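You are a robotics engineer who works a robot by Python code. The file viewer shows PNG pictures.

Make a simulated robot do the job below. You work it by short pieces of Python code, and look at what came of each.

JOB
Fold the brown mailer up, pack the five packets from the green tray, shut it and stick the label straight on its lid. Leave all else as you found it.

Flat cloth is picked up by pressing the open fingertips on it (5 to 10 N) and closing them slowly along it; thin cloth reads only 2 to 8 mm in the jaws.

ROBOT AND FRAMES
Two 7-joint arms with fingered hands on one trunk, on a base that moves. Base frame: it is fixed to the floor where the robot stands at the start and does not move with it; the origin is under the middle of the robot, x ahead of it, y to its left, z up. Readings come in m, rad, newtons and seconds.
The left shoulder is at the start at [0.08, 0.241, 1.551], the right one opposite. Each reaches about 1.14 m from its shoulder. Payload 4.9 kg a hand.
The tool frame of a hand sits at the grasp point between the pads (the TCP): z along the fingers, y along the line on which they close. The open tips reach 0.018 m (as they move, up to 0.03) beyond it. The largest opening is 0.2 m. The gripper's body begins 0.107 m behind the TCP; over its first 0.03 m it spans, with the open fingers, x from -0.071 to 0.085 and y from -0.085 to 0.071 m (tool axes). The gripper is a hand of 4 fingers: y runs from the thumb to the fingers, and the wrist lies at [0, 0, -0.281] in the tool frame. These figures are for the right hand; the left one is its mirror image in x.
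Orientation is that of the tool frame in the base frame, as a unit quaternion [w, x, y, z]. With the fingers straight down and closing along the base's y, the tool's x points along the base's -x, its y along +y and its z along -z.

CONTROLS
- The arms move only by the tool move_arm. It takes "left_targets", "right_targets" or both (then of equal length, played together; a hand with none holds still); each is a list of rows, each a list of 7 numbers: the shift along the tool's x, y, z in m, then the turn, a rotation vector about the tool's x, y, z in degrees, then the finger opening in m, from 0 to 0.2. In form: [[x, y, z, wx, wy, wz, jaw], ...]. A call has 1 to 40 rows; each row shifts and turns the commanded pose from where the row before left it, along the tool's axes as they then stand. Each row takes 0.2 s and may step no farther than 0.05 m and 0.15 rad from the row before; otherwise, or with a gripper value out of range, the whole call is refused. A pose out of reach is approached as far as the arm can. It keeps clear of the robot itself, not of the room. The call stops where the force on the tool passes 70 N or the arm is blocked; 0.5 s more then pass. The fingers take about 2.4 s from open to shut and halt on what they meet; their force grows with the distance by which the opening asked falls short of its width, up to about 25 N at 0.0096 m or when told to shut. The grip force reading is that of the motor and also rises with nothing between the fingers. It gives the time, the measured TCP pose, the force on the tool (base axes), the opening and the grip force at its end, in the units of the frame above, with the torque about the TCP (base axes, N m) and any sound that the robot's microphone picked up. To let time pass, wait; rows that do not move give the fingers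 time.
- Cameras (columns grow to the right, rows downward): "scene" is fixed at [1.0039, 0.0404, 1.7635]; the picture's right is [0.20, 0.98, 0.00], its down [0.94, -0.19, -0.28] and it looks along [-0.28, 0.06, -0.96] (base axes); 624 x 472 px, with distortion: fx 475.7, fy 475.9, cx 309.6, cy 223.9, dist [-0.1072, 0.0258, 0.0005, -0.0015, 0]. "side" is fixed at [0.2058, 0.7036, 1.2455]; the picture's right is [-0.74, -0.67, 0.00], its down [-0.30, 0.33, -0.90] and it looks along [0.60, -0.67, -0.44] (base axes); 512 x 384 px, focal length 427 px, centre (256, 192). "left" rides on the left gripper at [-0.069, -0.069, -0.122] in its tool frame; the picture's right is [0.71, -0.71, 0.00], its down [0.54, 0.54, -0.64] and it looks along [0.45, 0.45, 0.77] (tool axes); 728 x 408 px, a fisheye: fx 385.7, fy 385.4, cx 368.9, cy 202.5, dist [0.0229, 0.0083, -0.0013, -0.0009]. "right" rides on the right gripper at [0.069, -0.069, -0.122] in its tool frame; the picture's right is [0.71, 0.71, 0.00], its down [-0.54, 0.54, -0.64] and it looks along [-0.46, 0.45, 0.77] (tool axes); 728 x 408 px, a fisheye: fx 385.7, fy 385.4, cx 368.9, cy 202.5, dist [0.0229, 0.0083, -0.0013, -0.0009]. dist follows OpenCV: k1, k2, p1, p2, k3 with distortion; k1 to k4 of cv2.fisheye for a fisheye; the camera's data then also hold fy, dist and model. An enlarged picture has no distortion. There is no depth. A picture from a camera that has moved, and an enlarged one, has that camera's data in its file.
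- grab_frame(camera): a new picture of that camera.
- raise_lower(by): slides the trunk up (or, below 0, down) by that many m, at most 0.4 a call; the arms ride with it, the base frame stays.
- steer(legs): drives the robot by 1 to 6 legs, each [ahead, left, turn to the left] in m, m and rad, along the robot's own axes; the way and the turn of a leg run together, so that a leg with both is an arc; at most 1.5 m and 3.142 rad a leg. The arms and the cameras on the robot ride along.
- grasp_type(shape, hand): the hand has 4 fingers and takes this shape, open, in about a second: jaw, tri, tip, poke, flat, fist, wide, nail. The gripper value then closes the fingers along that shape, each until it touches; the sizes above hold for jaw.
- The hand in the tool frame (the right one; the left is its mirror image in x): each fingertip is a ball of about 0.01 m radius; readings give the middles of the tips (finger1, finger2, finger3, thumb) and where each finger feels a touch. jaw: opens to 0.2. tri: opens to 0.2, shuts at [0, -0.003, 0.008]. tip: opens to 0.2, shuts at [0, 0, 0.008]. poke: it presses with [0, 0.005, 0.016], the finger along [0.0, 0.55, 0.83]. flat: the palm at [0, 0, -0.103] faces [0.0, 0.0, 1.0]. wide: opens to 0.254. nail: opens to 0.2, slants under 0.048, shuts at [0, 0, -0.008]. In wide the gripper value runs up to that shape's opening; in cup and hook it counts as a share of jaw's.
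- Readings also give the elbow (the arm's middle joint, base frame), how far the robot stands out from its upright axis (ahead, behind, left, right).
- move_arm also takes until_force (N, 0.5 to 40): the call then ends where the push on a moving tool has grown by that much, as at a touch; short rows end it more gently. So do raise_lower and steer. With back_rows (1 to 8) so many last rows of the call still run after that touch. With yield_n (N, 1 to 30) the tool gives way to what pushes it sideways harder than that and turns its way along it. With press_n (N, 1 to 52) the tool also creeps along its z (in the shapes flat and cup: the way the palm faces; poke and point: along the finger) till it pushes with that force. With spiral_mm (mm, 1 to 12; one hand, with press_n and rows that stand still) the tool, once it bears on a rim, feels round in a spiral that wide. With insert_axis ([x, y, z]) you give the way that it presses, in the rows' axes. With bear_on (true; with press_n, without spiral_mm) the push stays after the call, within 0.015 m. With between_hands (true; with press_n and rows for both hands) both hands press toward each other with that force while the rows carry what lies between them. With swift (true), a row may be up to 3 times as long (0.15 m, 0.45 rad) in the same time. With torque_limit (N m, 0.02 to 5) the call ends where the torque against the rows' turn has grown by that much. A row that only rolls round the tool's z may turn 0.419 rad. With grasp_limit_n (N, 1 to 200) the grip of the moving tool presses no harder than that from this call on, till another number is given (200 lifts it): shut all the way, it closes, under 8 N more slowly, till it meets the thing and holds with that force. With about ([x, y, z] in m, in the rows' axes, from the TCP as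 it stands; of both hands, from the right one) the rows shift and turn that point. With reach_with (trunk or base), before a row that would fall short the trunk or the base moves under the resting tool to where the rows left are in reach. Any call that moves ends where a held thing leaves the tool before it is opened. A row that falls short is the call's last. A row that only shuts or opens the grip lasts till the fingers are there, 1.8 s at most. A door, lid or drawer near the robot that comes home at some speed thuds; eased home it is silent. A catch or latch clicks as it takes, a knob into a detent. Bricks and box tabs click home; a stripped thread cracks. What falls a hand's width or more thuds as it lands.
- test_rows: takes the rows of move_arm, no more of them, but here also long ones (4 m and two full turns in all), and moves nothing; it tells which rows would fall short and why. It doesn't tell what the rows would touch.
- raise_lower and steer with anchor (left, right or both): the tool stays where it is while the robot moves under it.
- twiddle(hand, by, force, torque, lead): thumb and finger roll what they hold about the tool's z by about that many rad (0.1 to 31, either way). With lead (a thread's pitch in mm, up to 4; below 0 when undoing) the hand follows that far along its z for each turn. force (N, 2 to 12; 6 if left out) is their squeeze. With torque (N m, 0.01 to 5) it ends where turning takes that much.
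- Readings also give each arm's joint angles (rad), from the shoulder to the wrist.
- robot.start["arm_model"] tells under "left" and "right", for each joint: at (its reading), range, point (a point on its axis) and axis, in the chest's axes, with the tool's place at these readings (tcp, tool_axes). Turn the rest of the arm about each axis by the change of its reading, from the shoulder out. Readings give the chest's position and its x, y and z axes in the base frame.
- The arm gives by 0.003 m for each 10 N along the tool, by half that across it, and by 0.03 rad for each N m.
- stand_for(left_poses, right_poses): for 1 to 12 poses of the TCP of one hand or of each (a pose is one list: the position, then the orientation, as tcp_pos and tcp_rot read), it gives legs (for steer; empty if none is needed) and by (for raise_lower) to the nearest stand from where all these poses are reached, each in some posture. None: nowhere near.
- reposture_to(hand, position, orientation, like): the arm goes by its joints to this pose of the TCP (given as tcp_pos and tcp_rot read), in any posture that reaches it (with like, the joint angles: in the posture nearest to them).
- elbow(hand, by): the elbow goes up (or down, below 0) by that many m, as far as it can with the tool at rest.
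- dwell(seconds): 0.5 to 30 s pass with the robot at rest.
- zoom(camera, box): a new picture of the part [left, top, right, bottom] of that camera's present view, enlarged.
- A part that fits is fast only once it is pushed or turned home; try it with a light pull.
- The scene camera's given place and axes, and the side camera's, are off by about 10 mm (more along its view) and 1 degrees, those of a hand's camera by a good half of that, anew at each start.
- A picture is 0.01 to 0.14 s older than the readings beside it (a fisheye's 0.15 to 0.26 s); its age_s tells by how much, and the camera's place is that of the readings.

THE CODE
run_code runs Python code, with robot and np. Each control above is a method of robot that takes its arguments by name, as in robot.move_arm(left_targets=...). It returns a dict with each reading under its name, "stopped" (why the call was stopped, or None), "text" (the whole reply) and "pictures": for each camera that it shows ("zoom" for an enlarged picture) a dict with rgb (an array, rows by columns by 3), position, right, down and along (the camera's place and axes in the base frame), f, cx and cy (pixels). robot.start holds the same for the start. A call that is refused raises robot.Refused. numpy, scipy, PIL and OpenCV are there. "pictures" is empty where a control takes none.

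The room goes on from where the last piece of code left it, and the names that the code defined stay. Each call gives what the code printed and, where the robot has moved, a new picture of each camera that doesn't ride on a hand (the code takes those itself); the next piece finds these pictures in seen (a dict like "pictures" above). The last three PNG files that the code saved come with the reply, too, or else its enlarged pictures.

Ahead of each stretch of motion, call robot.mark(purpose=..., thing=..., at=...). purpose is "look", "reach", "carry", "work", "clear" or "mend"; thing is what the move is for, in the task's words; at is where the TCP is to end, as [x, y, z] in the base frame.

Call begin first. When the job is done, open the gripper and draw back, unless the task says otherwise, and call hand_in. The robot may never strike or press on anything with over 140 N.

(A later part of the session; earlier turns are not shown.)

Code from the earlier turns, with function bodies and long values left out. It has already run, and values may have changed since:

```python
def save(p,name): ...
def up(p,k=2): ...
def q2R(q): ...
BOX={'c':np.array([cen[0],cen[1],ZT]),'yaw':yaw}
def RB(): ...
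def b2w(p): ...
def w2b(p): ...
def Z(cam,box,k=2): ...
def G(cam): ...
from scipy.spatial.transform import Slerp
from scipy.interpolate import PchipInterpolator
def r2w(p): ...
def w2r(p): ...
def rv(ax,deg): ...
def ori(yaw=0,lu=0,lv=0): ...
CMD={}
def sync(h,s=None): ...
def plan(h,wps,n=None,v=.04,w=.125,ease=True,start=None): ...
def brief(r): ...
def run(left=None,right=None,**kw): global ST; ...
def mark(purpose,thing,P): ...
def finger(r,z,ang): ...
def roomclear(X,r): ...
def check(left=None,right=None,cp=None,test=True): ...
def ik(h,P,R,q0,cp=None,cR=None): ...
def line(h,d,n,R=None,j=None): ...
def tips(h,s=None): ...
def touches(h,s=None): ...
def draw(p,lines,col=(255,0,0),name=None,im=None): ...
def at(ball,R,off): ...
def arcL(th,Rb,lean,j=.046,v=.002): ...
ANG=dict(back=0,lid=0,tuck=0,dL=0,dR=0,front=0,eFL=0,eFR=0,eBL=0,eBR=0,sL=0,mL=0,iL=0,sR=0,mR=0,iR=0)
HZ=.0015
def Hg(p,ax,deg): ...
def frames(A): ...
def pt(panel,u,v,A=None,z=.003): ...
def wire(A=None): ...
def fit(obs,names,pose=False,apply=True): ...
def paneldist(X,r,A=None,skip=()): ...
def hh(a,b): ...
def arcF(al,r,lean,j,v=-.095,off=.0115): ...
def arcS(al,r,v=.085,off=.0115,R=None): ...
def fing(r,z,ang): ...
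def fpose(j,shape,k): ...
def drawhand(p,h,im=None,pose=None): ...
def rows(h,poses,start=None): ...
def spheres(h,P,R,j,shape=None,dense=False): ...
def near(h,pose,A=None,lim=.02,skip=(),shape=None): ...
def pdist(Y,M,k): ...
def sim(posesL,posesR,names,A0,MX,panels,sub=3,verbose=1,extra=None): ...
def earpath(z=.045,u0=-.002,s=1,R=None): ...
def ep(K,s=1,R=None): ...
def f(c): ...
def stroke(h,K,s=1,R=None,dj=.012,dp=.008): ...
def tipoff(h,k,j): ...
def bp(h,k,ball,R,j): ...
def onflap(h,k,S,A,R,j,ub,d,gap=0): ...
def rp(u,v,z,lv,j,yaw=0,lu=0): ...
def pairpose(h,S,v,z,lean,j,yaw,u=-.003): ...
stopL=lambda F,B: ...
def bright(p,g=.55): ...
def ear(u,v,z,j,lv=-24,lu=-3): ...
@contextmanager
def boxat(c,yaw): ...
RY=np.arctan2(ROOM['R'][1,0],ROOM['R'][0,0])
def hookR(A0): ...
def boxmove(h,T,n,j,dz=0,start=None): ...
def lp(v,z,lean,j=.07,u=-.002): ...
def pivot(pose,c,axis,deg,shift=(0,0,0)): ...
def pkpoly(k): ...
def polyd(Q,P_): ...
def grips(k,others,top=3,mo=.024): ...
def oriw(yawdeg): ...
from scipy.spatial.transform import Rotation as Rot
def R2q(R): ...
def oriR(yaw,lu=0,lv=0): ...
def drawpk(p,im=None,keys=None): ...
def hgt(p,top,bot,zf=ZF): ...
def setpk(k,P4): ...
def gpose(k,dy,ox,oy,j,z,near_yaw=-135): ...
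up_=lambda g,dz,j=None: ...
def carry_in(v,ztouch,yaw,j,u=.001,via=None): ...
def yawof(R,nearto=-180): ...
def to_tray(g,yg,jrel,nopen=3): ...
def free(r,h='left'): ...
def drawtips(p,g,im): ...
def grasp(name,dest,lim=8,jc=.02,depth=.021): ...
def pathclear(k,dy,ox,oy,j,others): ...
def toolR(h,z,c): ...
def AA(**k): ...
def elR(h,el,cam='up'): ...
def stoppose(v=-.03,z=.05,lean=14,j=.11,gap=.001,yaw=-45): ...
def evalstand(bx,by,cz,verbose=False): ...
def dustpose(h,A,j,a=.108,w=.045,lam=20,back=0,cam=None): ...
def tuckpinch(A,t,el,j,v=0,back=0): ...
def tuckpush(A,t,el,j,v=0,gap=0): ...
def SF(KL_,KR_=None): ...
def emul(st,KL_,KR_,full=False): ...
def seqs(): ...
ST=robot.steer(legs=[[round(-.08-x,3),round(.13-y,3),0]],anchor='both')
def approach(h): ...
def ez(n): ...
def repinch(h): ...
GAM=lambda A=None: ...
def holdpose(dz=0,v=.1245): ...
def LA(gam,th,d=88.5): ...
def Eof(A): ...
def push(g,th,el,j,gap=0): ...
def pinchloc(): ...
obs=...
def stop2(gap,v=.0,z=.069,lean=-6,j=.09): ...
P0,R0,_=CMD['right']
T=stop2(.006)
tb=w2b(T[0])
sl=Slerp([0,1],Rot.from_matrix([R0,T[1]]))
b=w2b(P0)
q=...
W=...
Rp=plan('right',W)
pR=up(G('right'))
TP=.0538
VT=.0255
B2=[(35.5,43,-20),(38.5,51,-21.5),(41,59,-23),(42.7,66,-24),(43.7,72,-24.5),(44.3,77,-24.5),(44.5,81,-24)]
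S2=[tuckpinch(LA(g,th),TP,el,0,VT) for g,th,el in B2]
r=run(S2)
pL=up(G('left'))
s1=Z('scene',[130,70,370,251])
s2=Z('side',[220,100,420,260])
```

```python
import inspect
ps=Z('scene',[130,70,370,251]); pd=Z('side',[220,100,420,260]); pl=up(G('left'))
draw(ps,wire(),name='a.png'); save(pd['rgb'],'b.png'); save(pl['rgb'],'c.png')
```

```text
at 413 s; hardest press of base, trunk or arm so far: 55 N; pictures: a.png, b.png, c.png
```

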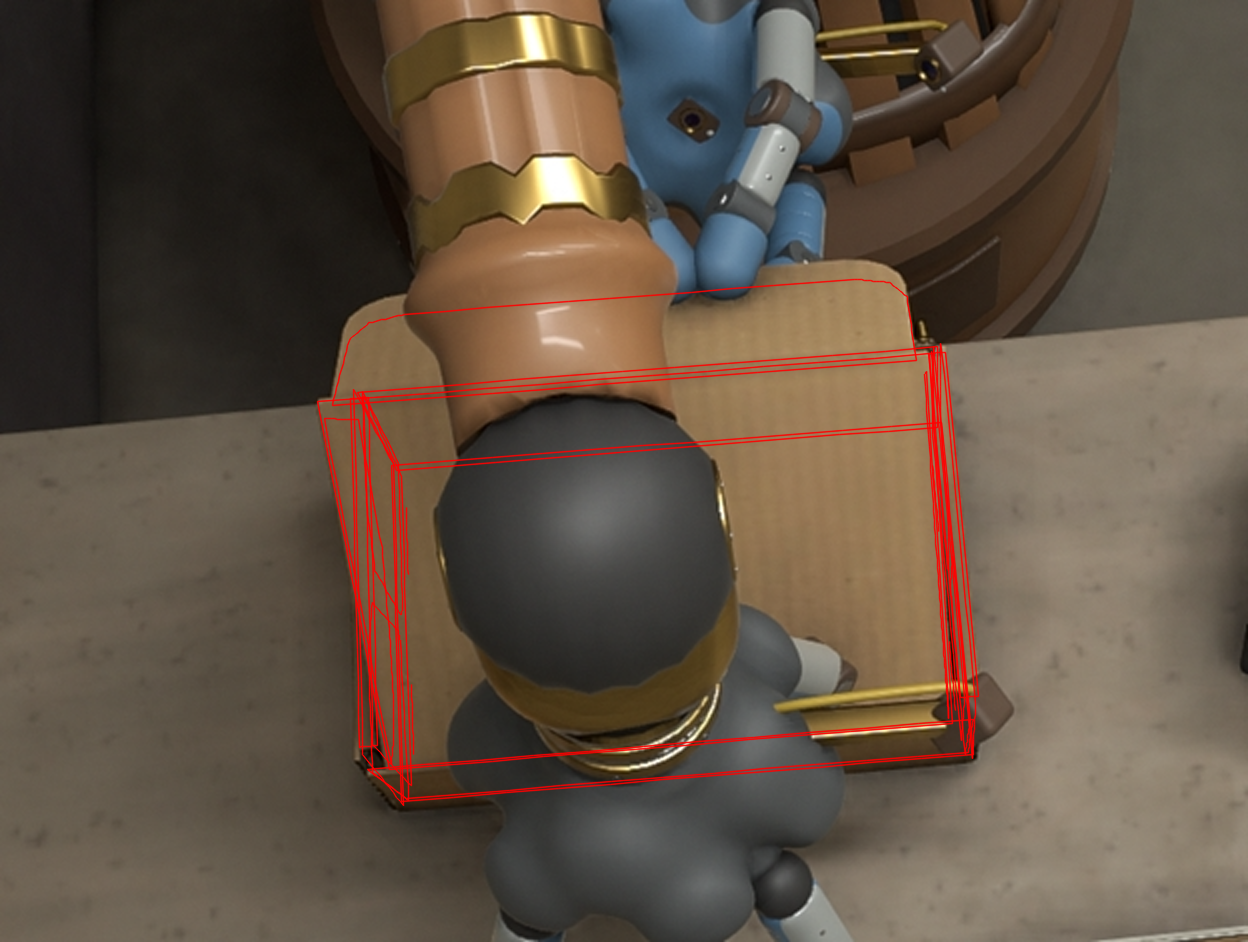

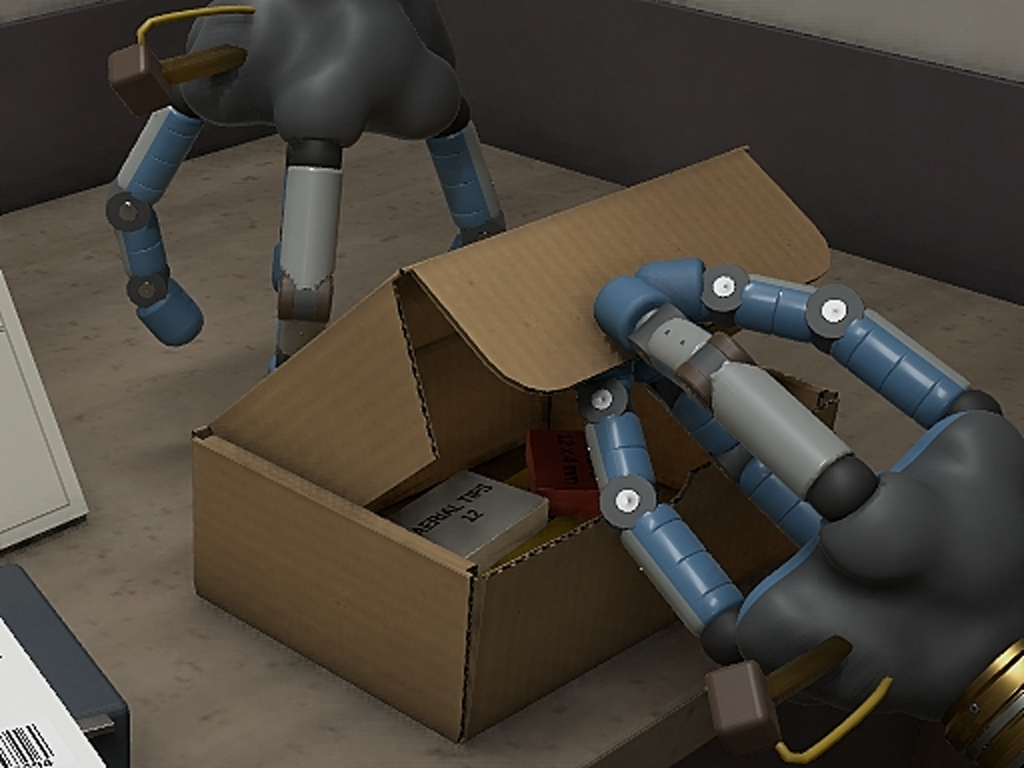

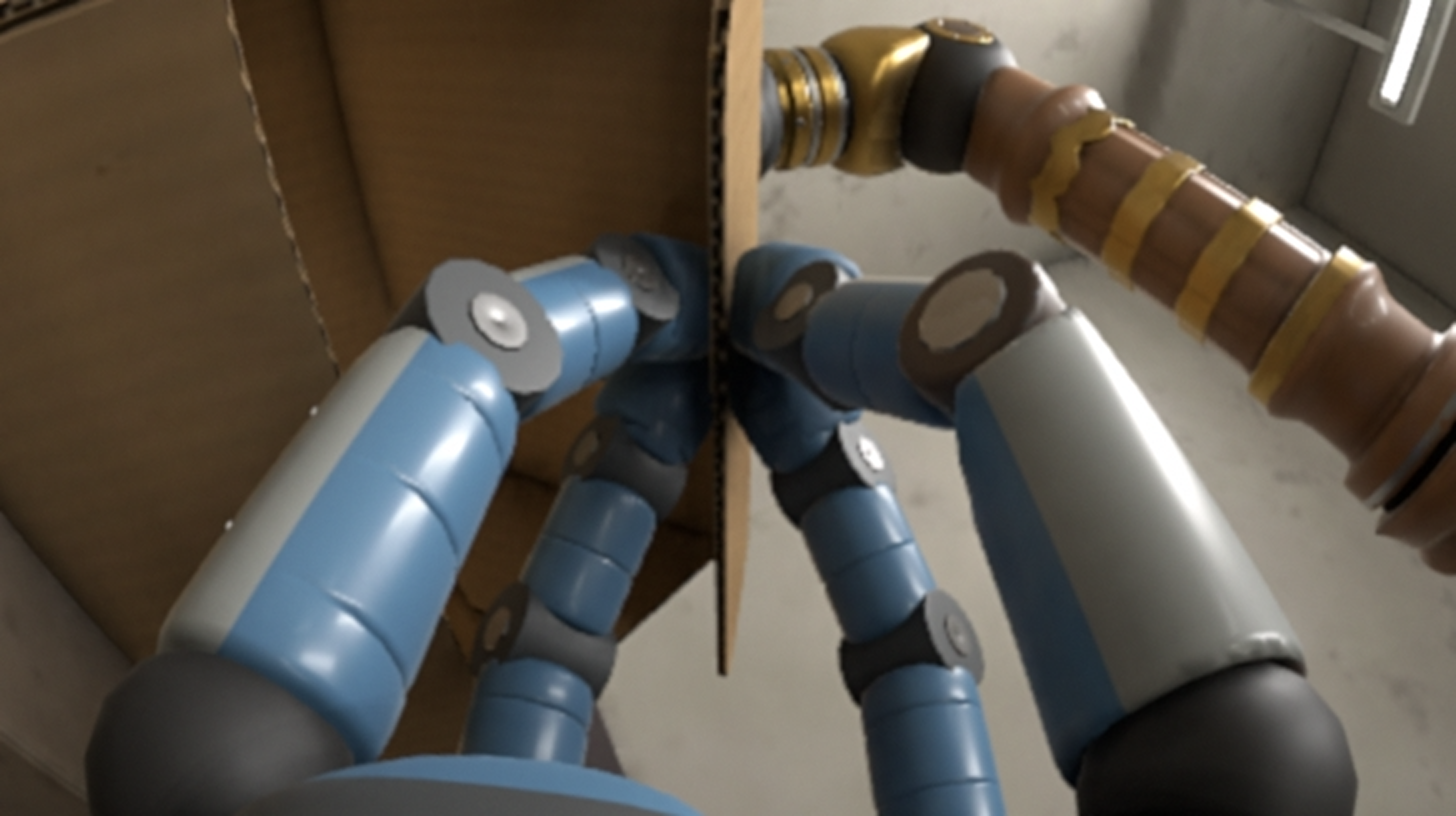

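```python
ANG.update(LA(44.5,74))
draw(ps,wire(),name='a.png'); draw(pd,wire(),name='b.png'); draw(pl,wire(),name='c.png'); print(pinchloc(), Eof(ANG), HZ)
print(ST['text'])
```

```text
[[ 0.0544  0.0343  0.0123]
 [ 0.0538  0.0208  0.0133]
 [ 0.0538  0.0202 -0.0035]
 [ 0.0537  0.0353 -0.0035]] [-0.0828  0.      0.1484] 0.0015
t: 412.8
left_tcp_pos: [0.5602, 0.0558, 0.929]
left_tcp_rot: [-0.277, 0.483, -0.235, 0.797]
left_contact_force: [-5.9, 2.6, 2.5]
left_torque: [0.05, -0.09, 0.04]
left_grip_width: 0.0047
left_gripper_force: 13.9
left_shape: wide
left_fingertips: [[-0.0105, 0.0008, 0.0075], [-0.0016, 0.011, 0.0082], [0.0106, -0.0004, 0.0069], [-0.0001, -0.0111, 0.007]]
left_touch: [[-0.006, 0.0012, 0.0076], [-0.0012, 0.0058, 0.0084], [0.0061, 0.0018, 0.008], [-0.0037, -0.006, 0.0081]]
left_joint angles: [-0.682, 0.166, -0.124, 0.747, -2.489, -1.269, 0.246]
left_elbow: [0.0923, 0.2977, 1.0954]
right_tcp_pos: [0.7745, 0.0026, 0.8603]
right_tcp_rot: [0.027, 0.942, 0.331, 0.043]
right_contact_force: [3.7, -2.9, 1.9]
right_torque: [-0.07, 0.1, 0.25]
right_grip_width: 0.0882
right_gripper_force: 0.1
right_shape: wide
right_fingertips: [[0.0537, -0.0003, 0.0079], [-0.0007, 0.054, 0.0074], [-0.0527, 0.0003, 0.0078], [0.0003, -0.0538, 0.0082]]
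right_touch: [-, -, [-0.0769, -0.0051, -0.0048], -]
right_joint angles: [-0.37, 0.819, 0.637, 0.668, -0.478, -1.293, 0.888]
right_elbow: [0.3442, -0.0055, 1.2507]
left joints allow a turn about the tool's z of: [3.316, -2.793]
trunk travel left (down, up): [-0.549, 0.291]
robot x, y, heading: [-0.0719, 0.1317, 0.002]
stands out: [0.927, 0.3, 0.351, 0.342]
chest position: [-0.0675, 0.1329, 1.5318]
chest axes: [[1.0, 0.0018, -0.0036], [-0.0018, 1.0, 0.0001], [0.0036, -0.0001, 1.0]]
hardest press of base, trunk or arm so far: 55 N
stops so far: 1
at 413 s; hardest press of base, trunk or arm so far: 55 N; pictures: a.png, b.png, c.png
```

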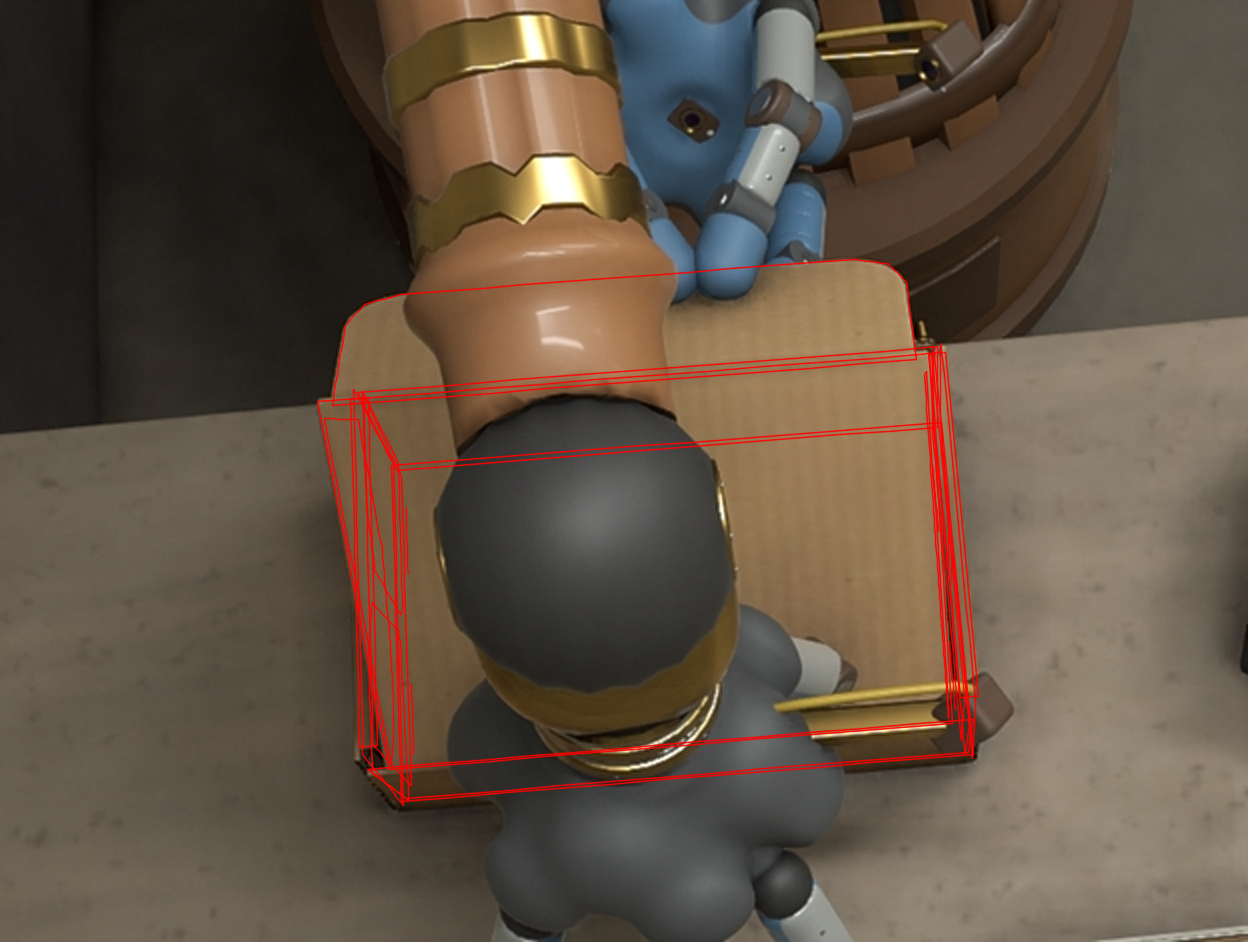

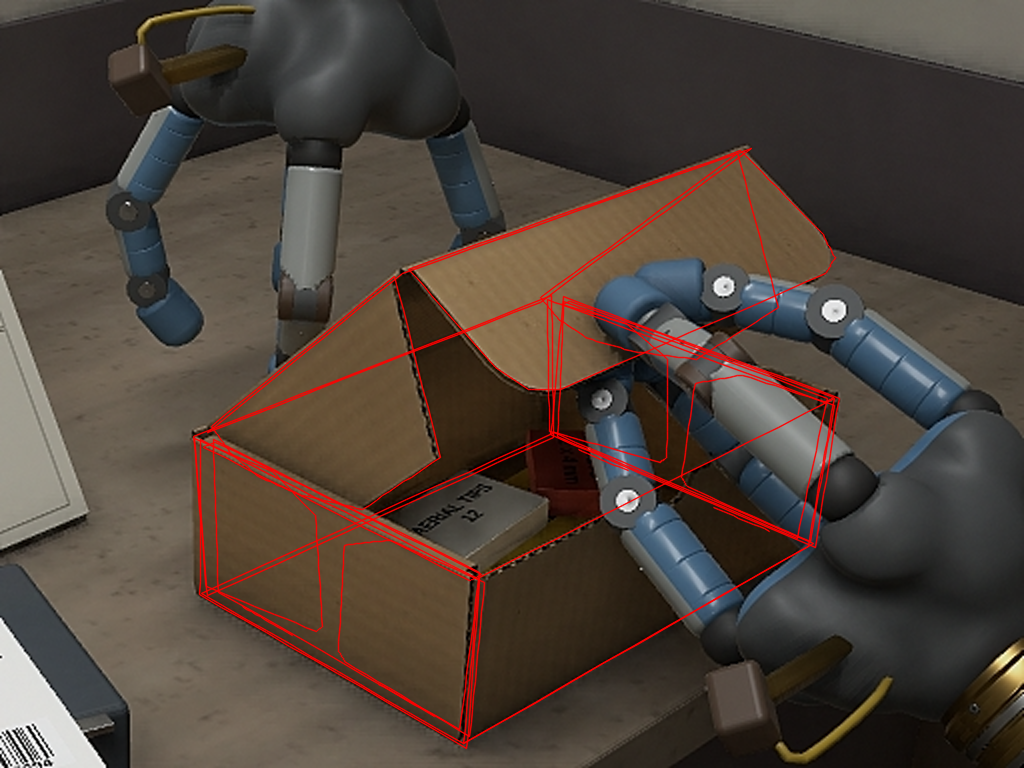

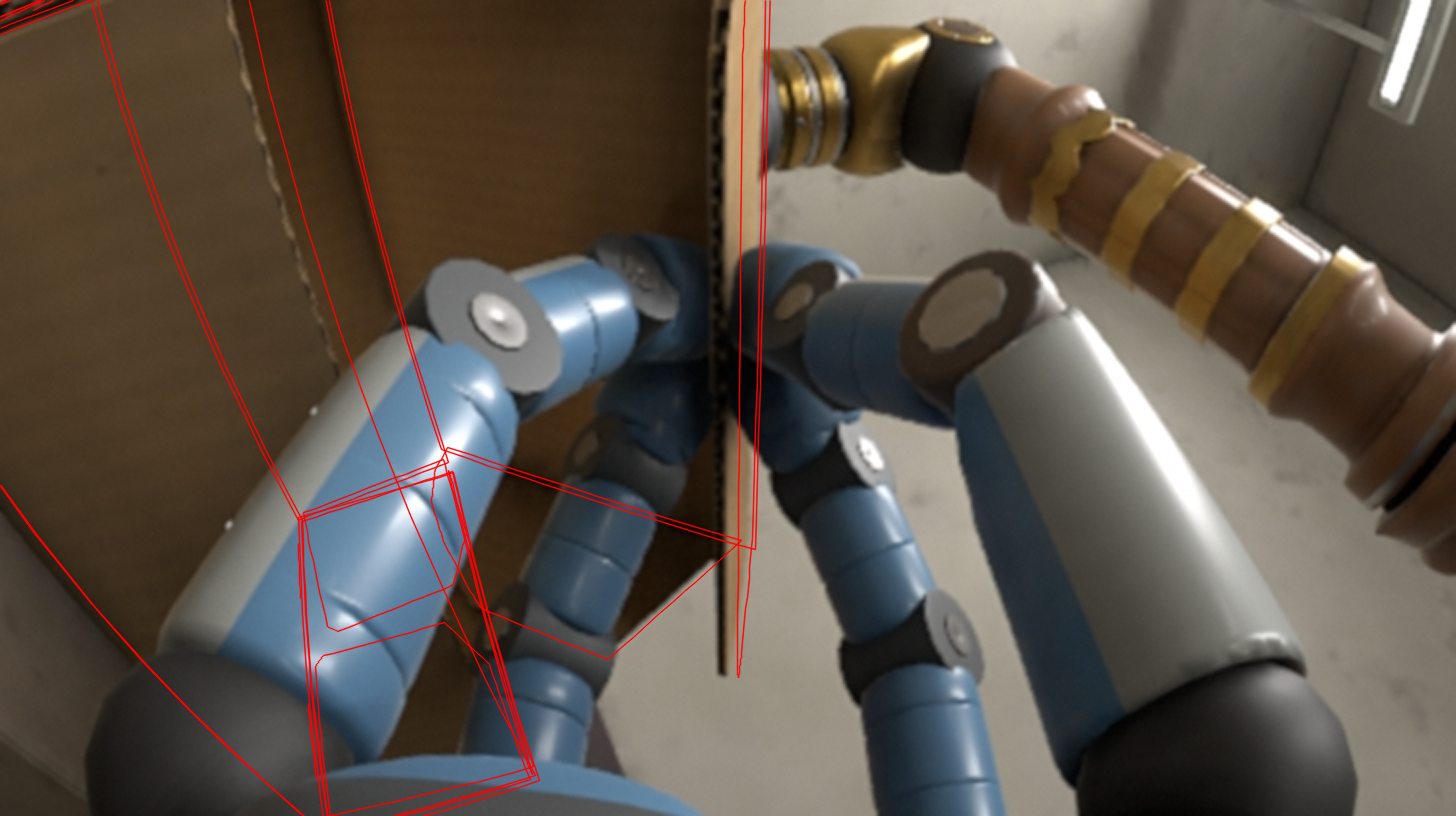

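```python
print('CMD',w2b(CMD['left'][0]), 'push now',w2b(push(44.5,81,-24,0)[0]),'pinch',w2b(tuckpinch(LA(44.5,81),TP,-24,0,VT)[0]))
path=[(44.5,84,-18,0),(44,87,-10,0.0),(43.5,90,-2,.015),(43,93,7,.03),(42,96,16,.042),(40.5,99,24,.046),(38,103,31,.046),(35,106,35,.046),(31,108,37,.046),(28,108.5,38,.046),(25,108,38,.046),(22,106.5,38,.046),(19.5,104.5,38,.046)]
for g,th,el,j in path:
    p=push(g,th,el,j); A=LA(g,th-5)
    print(g,th,el,j,'tcp',w2b(p[0]),'E',Eof(A),'t',round(TP-.0113*np.radians(el-(g-th)),4),near('left',p,A,.02))
```

```text
CMD [-0.0725  0.0255  0.1458] push now [-0.075   0.0255  0.1507] pinch [-0.0725  0.0255  0.1458]
44.5 84 -18 0 tcp [-0.0735  0.0255  0.1499] E [-0.0797  0.      0.1432] t 0.0496 {'tuck': (-0.007, 'f1tip')}
44 87 -10 0.0 tcp [-0.0725  0.0255  0.1485] E [-0.0782  0.      0.1389] t 0.0473 {'tuck': (-0.009, 'f1d1')}
43.5 90 -2 0.015 tcp [-0.0713  0.0255  0.1424] E [-0.0765  0.      0.1346] t 0.045 {'tuck': (-0.004, 'f2d2')}
43 93 7 0.03 tcp [-0.0716  0.0255  0.137 ] E [-0.0745  0.      0.1305] t 0.0426 {'tuck': (-0.004, 'thtip')}
42 96 16 0.042 tcp [-0.0736  0.0255  0.1323] E [-0.0729  0.      0.1252] t 0.04 {'tuck': (-0.004, 'thtip')}
40.5 99 24 0.046 tcp [-0.0759  0.0255  0.1297] E [-0.0713  0.      0.1188] t 0.0375 {'front': (0.016, 'f1tip'), 'tuck': (-0.004, 'thtip')}
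38 103 31 0.046 tcp [-0.0779  0.0255  0.126 ] E [-0.069   0.      0.1093] t 0.0349 {'front': (0.014, 'f2tip'), 'tuck': (-0.003, 'f3tip')}
35 106 35 0.046 tcp [-0.0801  0.0255  0.1204] E [-0.0673  0.      0.0996] t 0.0329 {'front': (0.01, 'f2tip'), 'tuck': (-0.003, 'f3tip')}
31 108 37 0.046 tcp [-0.083   0.0255  0.1116] E [-0.0663  0.      0.0881] t 0.0313 {'front': (0.005, 'f2tip'), 'lid': (0.019, 'f3d2'), 'tuck': (-0.003, 'f3tip')}
28 108.5 38 0.046 tcp [-0.0853  0.0255  0.1049] E [-0.0662  0.      0.08  ] t 0.0304 {'front': (0.004, 'f2tip'), 'lid': (0.018, 'thd1'), 'tuck': (-0.003, 'f3tip')}
25 108 38 0.046 tcp [-0.0875  0.0255  0.0977] E [-0.0667  0.      0.0722] t 0.0299 {'front': (0.005, 'f2tip'), 'lid': (0.017, 'thd1'), 'tuck': (-0.003, 'f3tip')}
22 106.5 38 0.046 tcp [-0.0898  0.0255  0.0904] E [-0.0681  0.      0.0646] t 0.0296 {'front': (0.008, 'f2tip'), 'lid': (0.016, 'thd1'), 'tuck': (-0.003, 'f3tip')}
19.5 104.5 38 0.046 tcp [-0.0919  0.0255  0.0842] E [-0.0698  0.      0.0583] t 0.0295 {'front': (0.01, 'thtip'), 'lid': (0.016, 'thd1'), 'tuck': (-0.003, 'f3tip')}
at 413 s; hardest press of base, trunk or arm so far: 55 N; pictures: none, as the robot has not moved
```

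```python
PH0=30
def push2(g,th,el,j,gap=0,dt=0):
    phi=np.radians(max(0,el-(g-th)-PH0)); return tuckpush(LA(g,th),TP+dt-.0113*phi,el,j,VT,gap)
def dens(path,n,f):
    A=np.array(path,float); s=np.linspace(0,len(A)-1,n+1)[1:]; I=PchipInterpolator(np.arange(len(A)),A)
    return [f(*I(x)) for x in s]
L=dens([(44.5,81,-24),(44.3,83.5,-18),(44,86,-12)],4,lambda g,th,el:tuckpinch(LA(g,th),TP,el,0,VT))
L+=dens([(44,86,-12,.012),(43.5,89,-4,.02),(43,92,5,.031),(42,95.5,14,.04),(41,98,21,.046)],14,push2)
for p in L: print(w2b(p[0]),round(p[2],3))
check(left=L)
mark('work','tuck flap of the lid',L[-1][0]); r=run(left=L)
ps=Z('scene',[130,70,370,251]); pd=Z('side',[220,100,420,260]); pl=up(G('left'))
ANG.update(LA(41,92)); print(pinchloc())
draw(ps,wire(),name='a.png'); draw(pd,wire(),name='b.png'); save(pl,'c.png')
```

```text
[-0.0721  0.0255  0.1451] 0
[-0.0716  0.0255  0.1442] 0
[-0.0712  0.0255  0.1434] 0
[-0.0707  0.0255  0.1425] 0
[-0.0763  0.0255  0.1394] 0.014
[-0.076   0.0255  0.1382] 0.016
[-0.0758  0.0255  0.137 ] 0.019
[-0.0756  0.0255  0.1358] 0.021
[-0.0755  0.0255  0.1345] 0.025
[-0.0756  0.0255  0.1333] 0.028
[-0.0757  0.0255  0.132 ] 0.031
[-0.0759  0.0255  0.1307] 0.034
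[-0.0762  0.0255  0.1294] 0.036
[-0.0766  0.0255  0.1282] 0.039
[-0.0771  0.0255  0.1272] 0.041
[-0.0775  0.0255  0.1264] 0.043
[-0.078   0.0255  0.1256] 0.045
[-0.0785  0.0255  0.125 ] 0.046
rows 18 {'hands': (0.118, 17)}
  q end {'left': array([-0.79, -0.09,  0.  ,  1.58, -1.1 , -0.71, -1.1 ]), 'right': array([-0.15,  0.77,  0.  ,  0.66, -0.03, -1.33,  1.06])}
  test: every row is in reach
left fingertips at the last pose, as now bent (base frame): [[0.562, 0.061, 0.895], [0.56, 0.047, 0.895], [0.565, 0.046, 0.91], [0.567, 0.062, 0.91]]
t 416.9 stopped None
left box [-0.0803  0.0253  0.1281] err [-0.0018  0.0001  0.0031] 1.2deg F [-4.2  0.5  3.5] w 0.0477 gf 0.0 elbow(room) [-0.71  0.42  0.3 ]
right box [0.1441 0.0013 0.0806] err [ 0.0009  0.0012 -0.0004] 0.7deg F [ 3.  -0.1  4.5] w 0.0883 gf 0.0 elbow(room) [-0.33  0.08  0.47]
  > left_touch: [[-0.0283, -0.0054, 0.007], [0.005, 0.0276, 0.0074], [0.0285, 0.0038, 0.018], [-0.0065, -0.0342, 0.0194]]
  > right_touch: [-, -, [-0.0778, -0.0042, -0.0046], -]
  > left joints allow a turn about the tool's z of: [1.92, -4.014]
  > hardest press of base, trunk or arm so far: 55 N
  > stops so far: 1
[[ 0.0883  0.0493  0.0055]
 [ 0.0896  0.0017  0.0064]
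 [ 0.0454  0.0045 -0.0112]
 [ 0.0444  0.048  -0.0093]]
at 417 s; hardest press of base, trunk or arm so far: 55 N; pictures: scene, side, a.png, b.png, c.png
```

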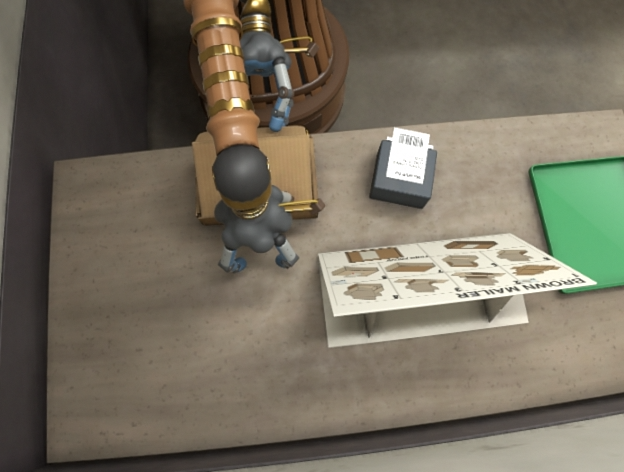

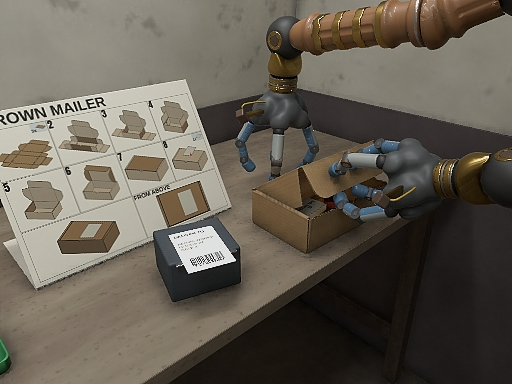

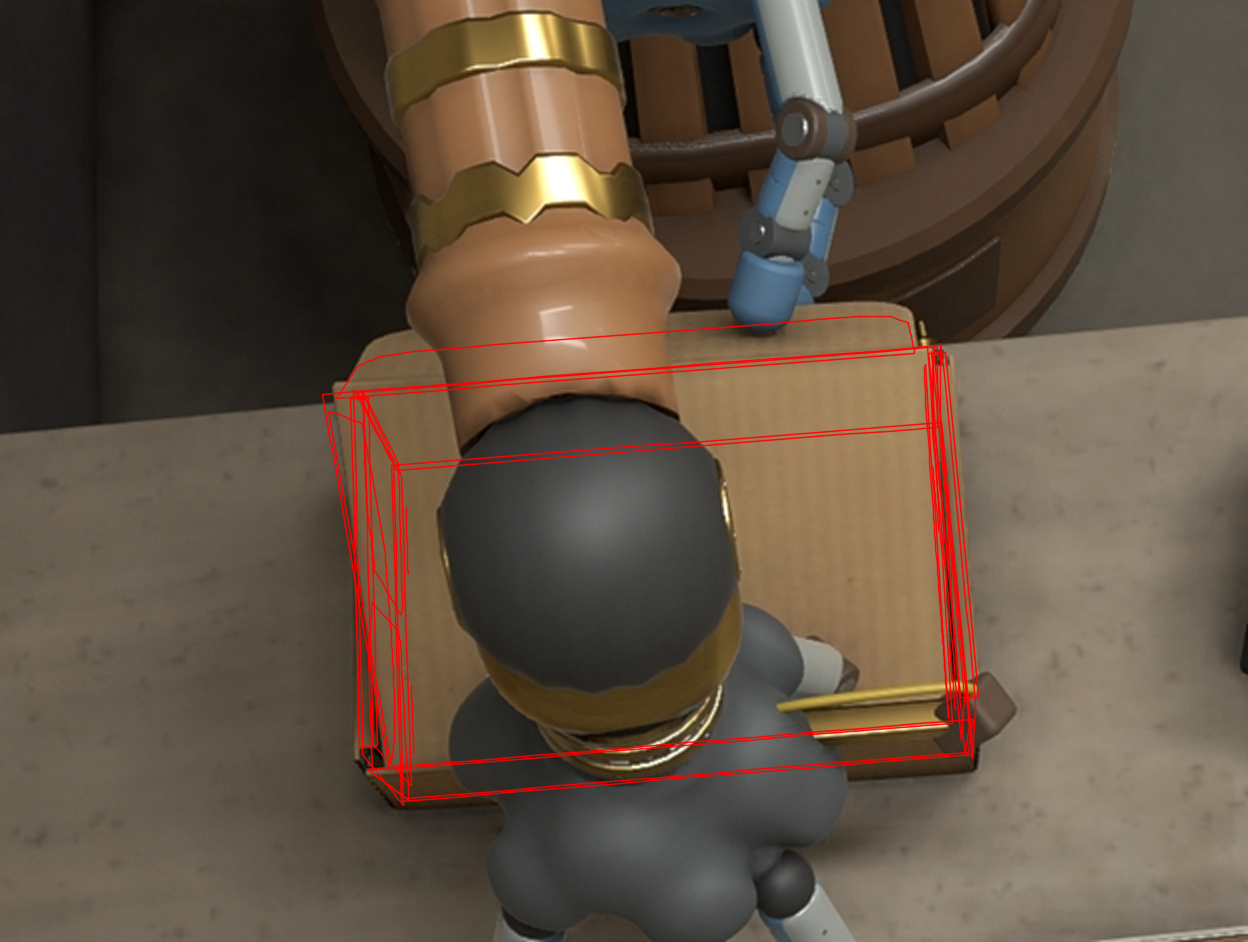

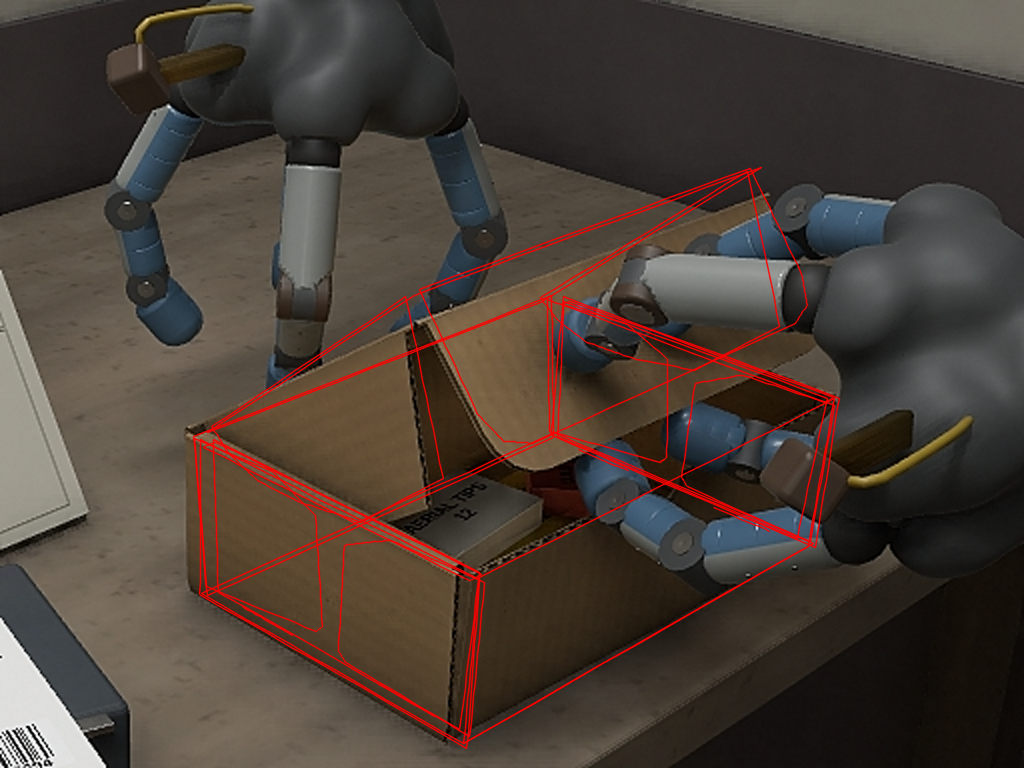

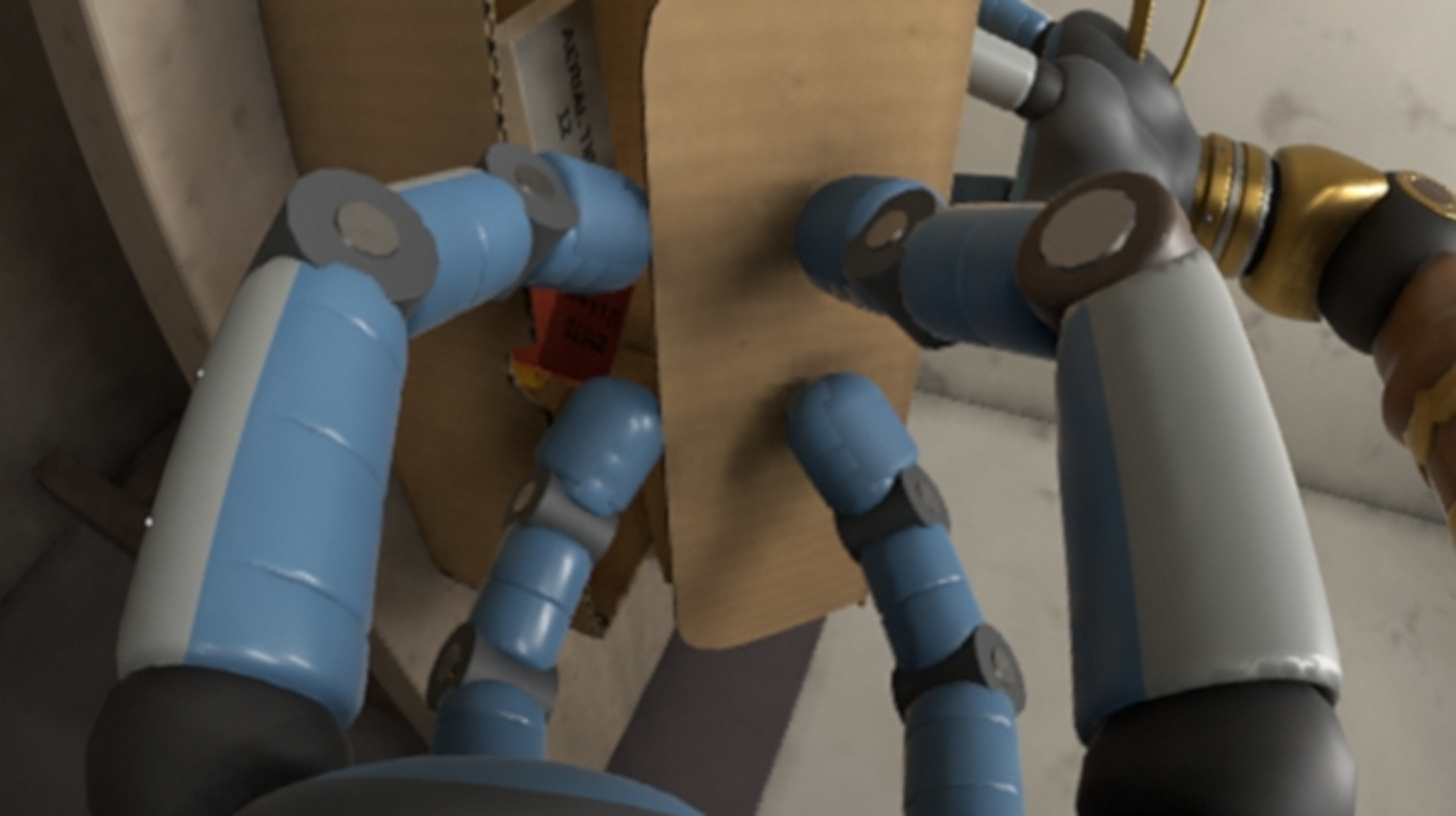

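```python
save(ps,'a.png'); save(pd,'b.png')
obs=[(pd,'lid',.301,-.11,769,192),(pd,'lid',.301,.11,412,326),(pd,'dL',.271,.176,428,503),(pd,'base',-.076,.12,451,738),(pd,'base',.076,.12,194,588),
(ps,'lid',.301,-.11,334,384),(ps,'base',.076,-.12,404,803),(ps,'base',.076,.12,973,762),(pd,'tuck',.37,.086,548,468),(ps,'tuck',.37,.086,868,303),(ps,'tuck',.37,-.086,392,334)]
fit(obs,['lid','tuck'],pose=True); print(GAM(),Eof(ANG),pinchloc())
draw(ps,wire(),name='a.png'); draw(pd,wire(),name='b.png'); draw(pl,wire(),name='c.png')
```

```text
{'lid': np.float64(60.8), 'tuck': np.float64(81.4)} pose [ 3.3 -0.1 -0.7] res [-0.  1.  6. -3.  6.  0.  1.  1.  1.  0. -4.  7. -5.  2. -1.  3. -1. -3. -9. -1. 28. -3.]
36.08773299696748 [-0.0858  0.      0.1163] [[ 0.0775  0.048   0.0101]
 [ 0.0782  0.0004  0.0116]
 [ 0.036   0.0034 -0.0104]
 [ 0.0352  0.0469 -0.009 ]]
at 417 s; hardest press of base, trunk or arm so far: 55 N; pictures: a.png, b.png, c.png
```

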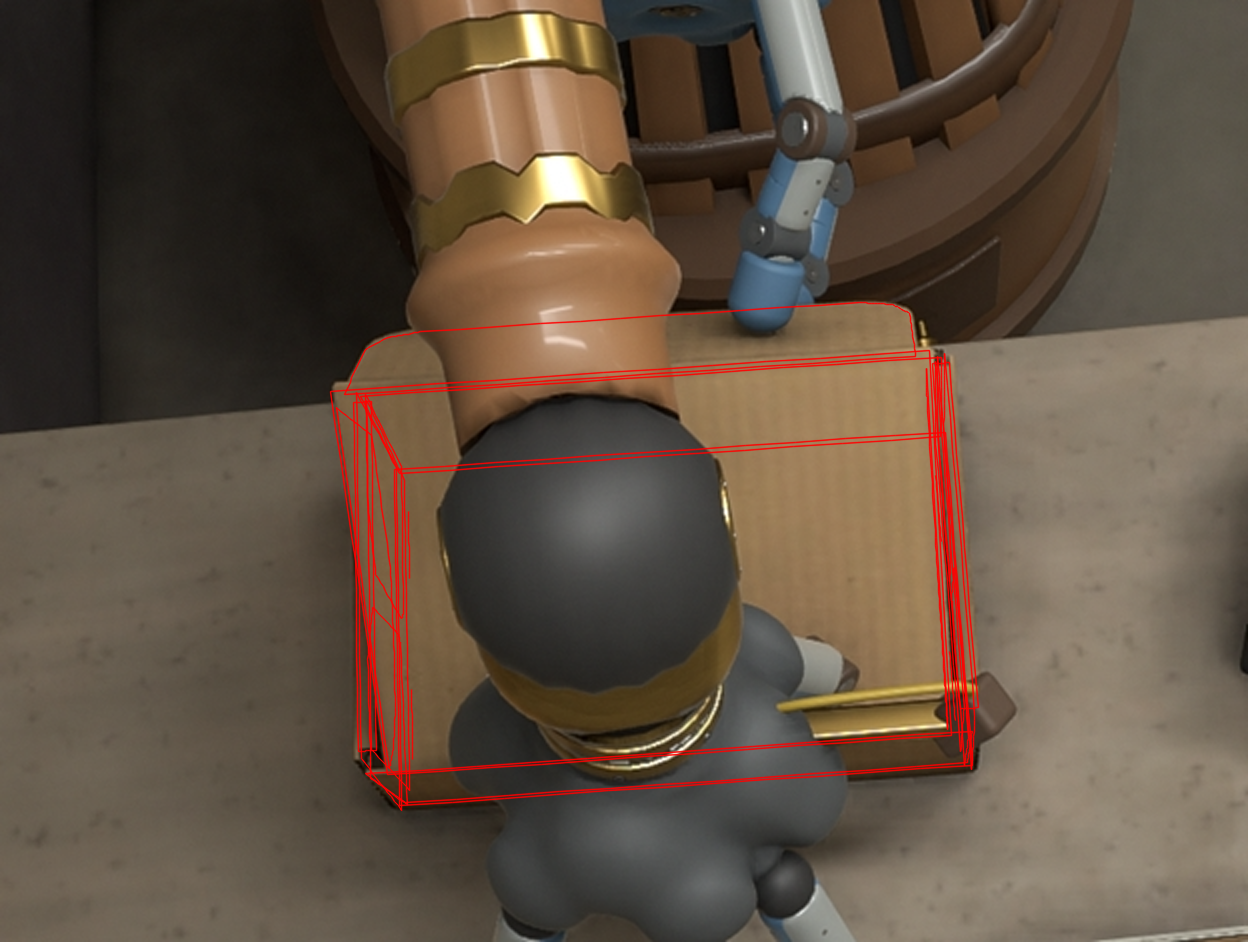

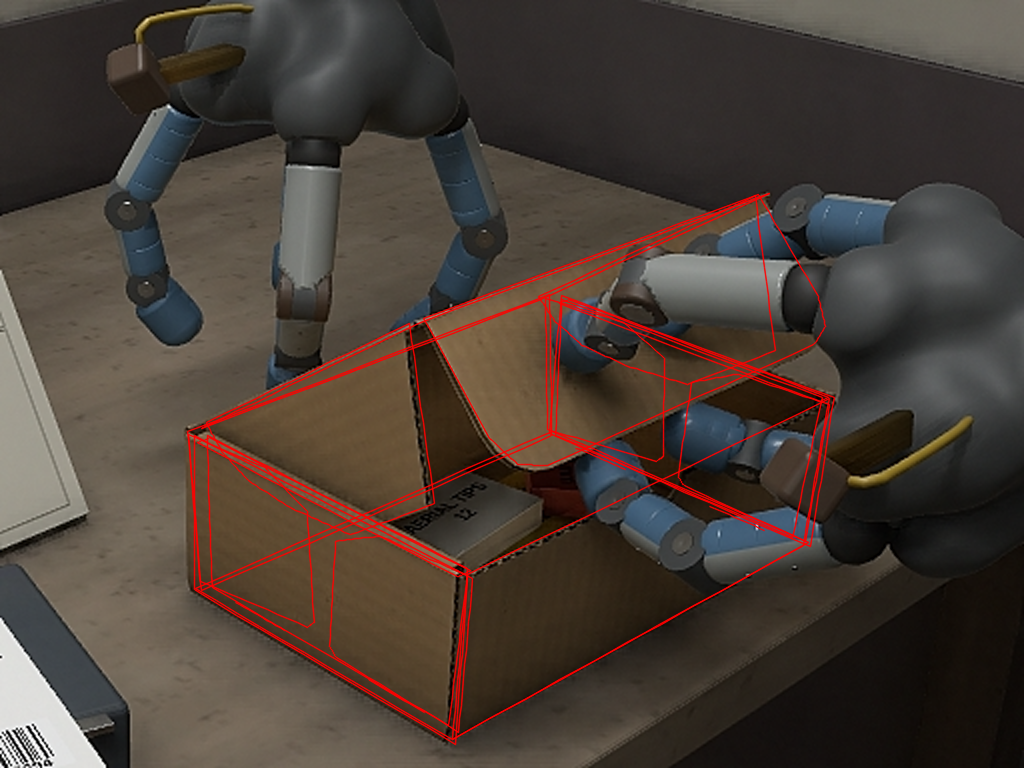

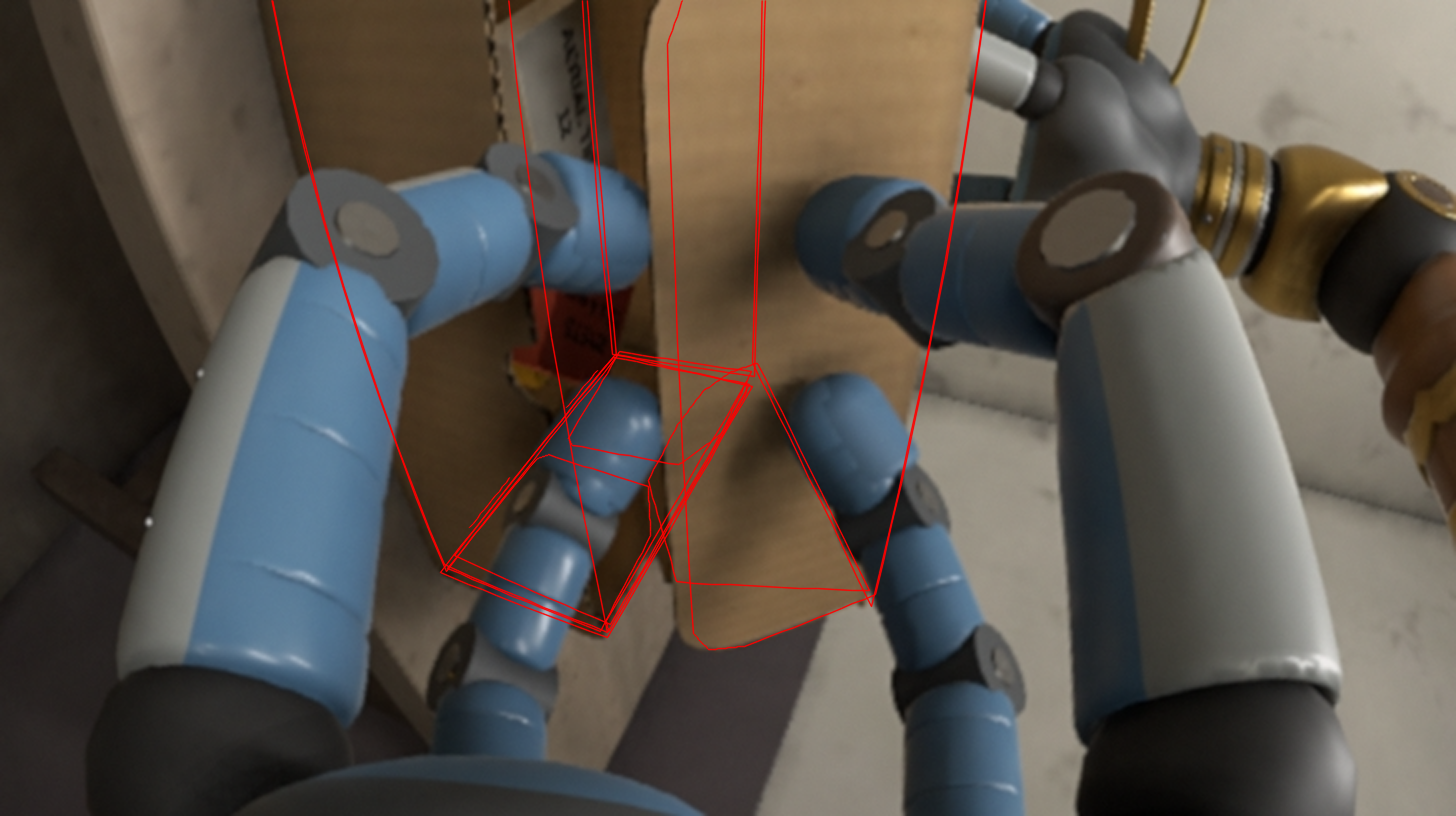

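```python
T0=.0356; PHI0=21-(36.1-81.4); VT=.0252
def push3(g,th,el,j,gap=0):
    return tuckpush(LA(g,th),T0-.0113*np.radians(el-(g-th)-PHI0),el,j,VT,gap)
p0=push3(36.1,81.4,21,.046); OFF=CMD['left'][0]-p0[0]; print('off',RB().T@OFF,'actual-model',RB().T@(np.array(ST['left_tcp_pos'])-p0[0]))
for g,th,el,j in [(36.1,81.4,21,.046),(36,87,25,.05),(35.7,93,29,.05),(35,99,32,.05),(33.5,102.5,35,.048),(31,104,37,.046),(28,104.5,38,.044),(25,104,38,.042),(22,102.5,38,.042),(19,100,38,.042),(16,97.5,38,.042)]:
    p=push3(g,th,el,j); A=LA(g,th)
    print(g,th,el,j,'tcp',w2b(p[0]),'E',Eof(A),'t',round(T0-.0113*np.radians(el-(g-th)-PHI0),4),near('left',p,A,.02))
```

```text
off [ 0.0037 -0.001  -0.0038] actual-model [ 0.0019 -0.0011 -0.0007]
36.1 81.4 21 0.046 tcp [-0.0858  0.0252  0.1288] E [-0.0858  0.      0.1163] t 0.0356 {'front': (0.017, 'f1tip'), 'tuck': (-0.001, 'f2tip')}
36 87 25 0.05 tcp [-0.0848  0.0252  0.1266] E [-0.0809  0.      0.1114] t 0.0337 {'front': (0.014, 'f1tip'), 'tuck': (-0.0, 'thtip')}
35.7 93 29 0.05 tcp [-0.0832  0.0252  0.1257] E [-0.0753  0.      0.1062] t 0.0317 {'front': (0.013, 'f1tip'), 'tuck': (-0.0, 'f3tip')}
35 99 32 0.05 tcp [-0.0819  0.0252  0.1239] E [-0.0695  0.      0.1006] t 0.0297 {'front': (0.012, 'f1tip'), 'tuck': (-0.0, 'thtip')}
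33.5 102.5 35 0.048 tcp [-0.082   0.0252  0.1218] E [-0.0662  0.      0.0949] t 0.0282 {'front': (0.011, 'f1tip'), 'lid': (0.018, 'f3tip'), 'tuck': (-0.0, 'thtip')}
31 104 37 0.046 tcp [-0.0836  0.0252  0.1172] E [-0.0652  0.      0.0877] t 0.027 {'front': (0.01, 'f1tip'), 'lid': (0.017, 'f3d2'), 'tuck': (-0.0, 'f3tip')}
28 104.5 38 0.044 tcp [-0.0857  0.0252  0.111 ] E [-0.065   0.      0.0796] t 0.0261 {'front': (0.007, 'f1tip'), 'lid': (0.015, 'f3d2'), 'tuck': (-0.0, 'f3tip')}
25 104 38 0.042 tcp [-0.0877  0.0252  0.1042] E [-0.0656  0.      0.0719] t 0.0256 {'front': (0.006, 'f1tip'), 'lid': (0.014, 'f3d2'), 'tuck': (-0.0, 'f3tip')}
22 102.5 38 0.042 tcp [-0.0902  0.0252  0.0969] E [-0.0669  0.      0.0643] t 0.0253 {'front': (0.007, 'f1tip'), 'lid': (0.014, 'f3d2'), 'tuck': (-0.0, 'f3tip')}
19 100 38 0.042 tcp [-0.0927  0.0252  0.0895] E [-0.0691  0.      0.0569] t 0.0252 {'front': (0.01, 'f2tip'), 'lid': (0.014, 'f3d2'), 'tuck': (-0.0, 'f3tip')}
16 97.5 38 0.042 tcp [-0.0949  0.0252  0.0819] E [-0.0709  0.      0.0493] t 0.0251 {'front': (0.005, 'f3tip'), 'lid': (0.014, 'f3d2'), 'tuck': (-0.0, 'f3tip')}
at 417 s; hardest press of base, trunk or arm so far: 55 N; pictures: none, as the robot has not moved
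```

```python
def wo(p,du=0,dz=0): return (p[0]+OFF+RB()@np.array([du,0,dz]),p[1],p[2])
L=dens([(36.1,81.4,21,.046,0,0),(36.1,87,25,.05,.0005,.001),(36,93,29,.05,.001,.0015),(35.3,99.5,32,.05,.0015,.002)],10,lambda g,th,el,j,du,dz:wo(push3(g,th,el,j),du,dz))
mark('work','tuck flap of the lid',L[-1][0]); r=run(left=L)
ps=Z('scene',[130,70,370,251]); pd=Z('side',[220,100,420,260]); pl=up(G('left'))
ANG.update(LA(35,99)); print(pinchloc())
draw(ps,wire(),name='a.png'); draw(pd,wire(),name='b.png'); draw(pl,wire(),name='c.png')
```

```text
t 419.4 stopped None
left box [-0.078   0.0258  0.1265] err [-0.0017  0.0018  0.0038] 1.3deg F [-6.4  0.1  2.2] w 0.0486 gf 0.1 elbow(room) [-0.69  0.41  0.3 ]
right box [0.1411 0.0026 0.0808] err [ 0.0011  0.001  -0.0002] 1.0deg F [ 4.6 -0.3  3.5] w 0.0883 gf 0.0 elbow(room) [-0.33  0.08  0.47]
  > left_touch: [-, -, [0.0332, -0.0033, 0.0202], [0.0064, -0.0363, 0.0192]]
  > right_touch: [-, -, [-0.077, -0.0053, -0.0036], -]
  > left joints allow a turn about the tool's z of: [1.571, -4.363]
  > hardest press of base, trunk or arm so far: 55 N
  > stops so far: 1
[[ 0.0736  0.0496 -0.0133]
 [ 0.0739  0.0019 -0.013 ]
 [ 0.0262  0.0008 -0.0076]
 [ 0.0263  0.0507 -0.0084]]
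at 420 s; hardest press of base, trunk or arm so far: 55 N; pictures: scene, side, a.png, b.png, c.png
```

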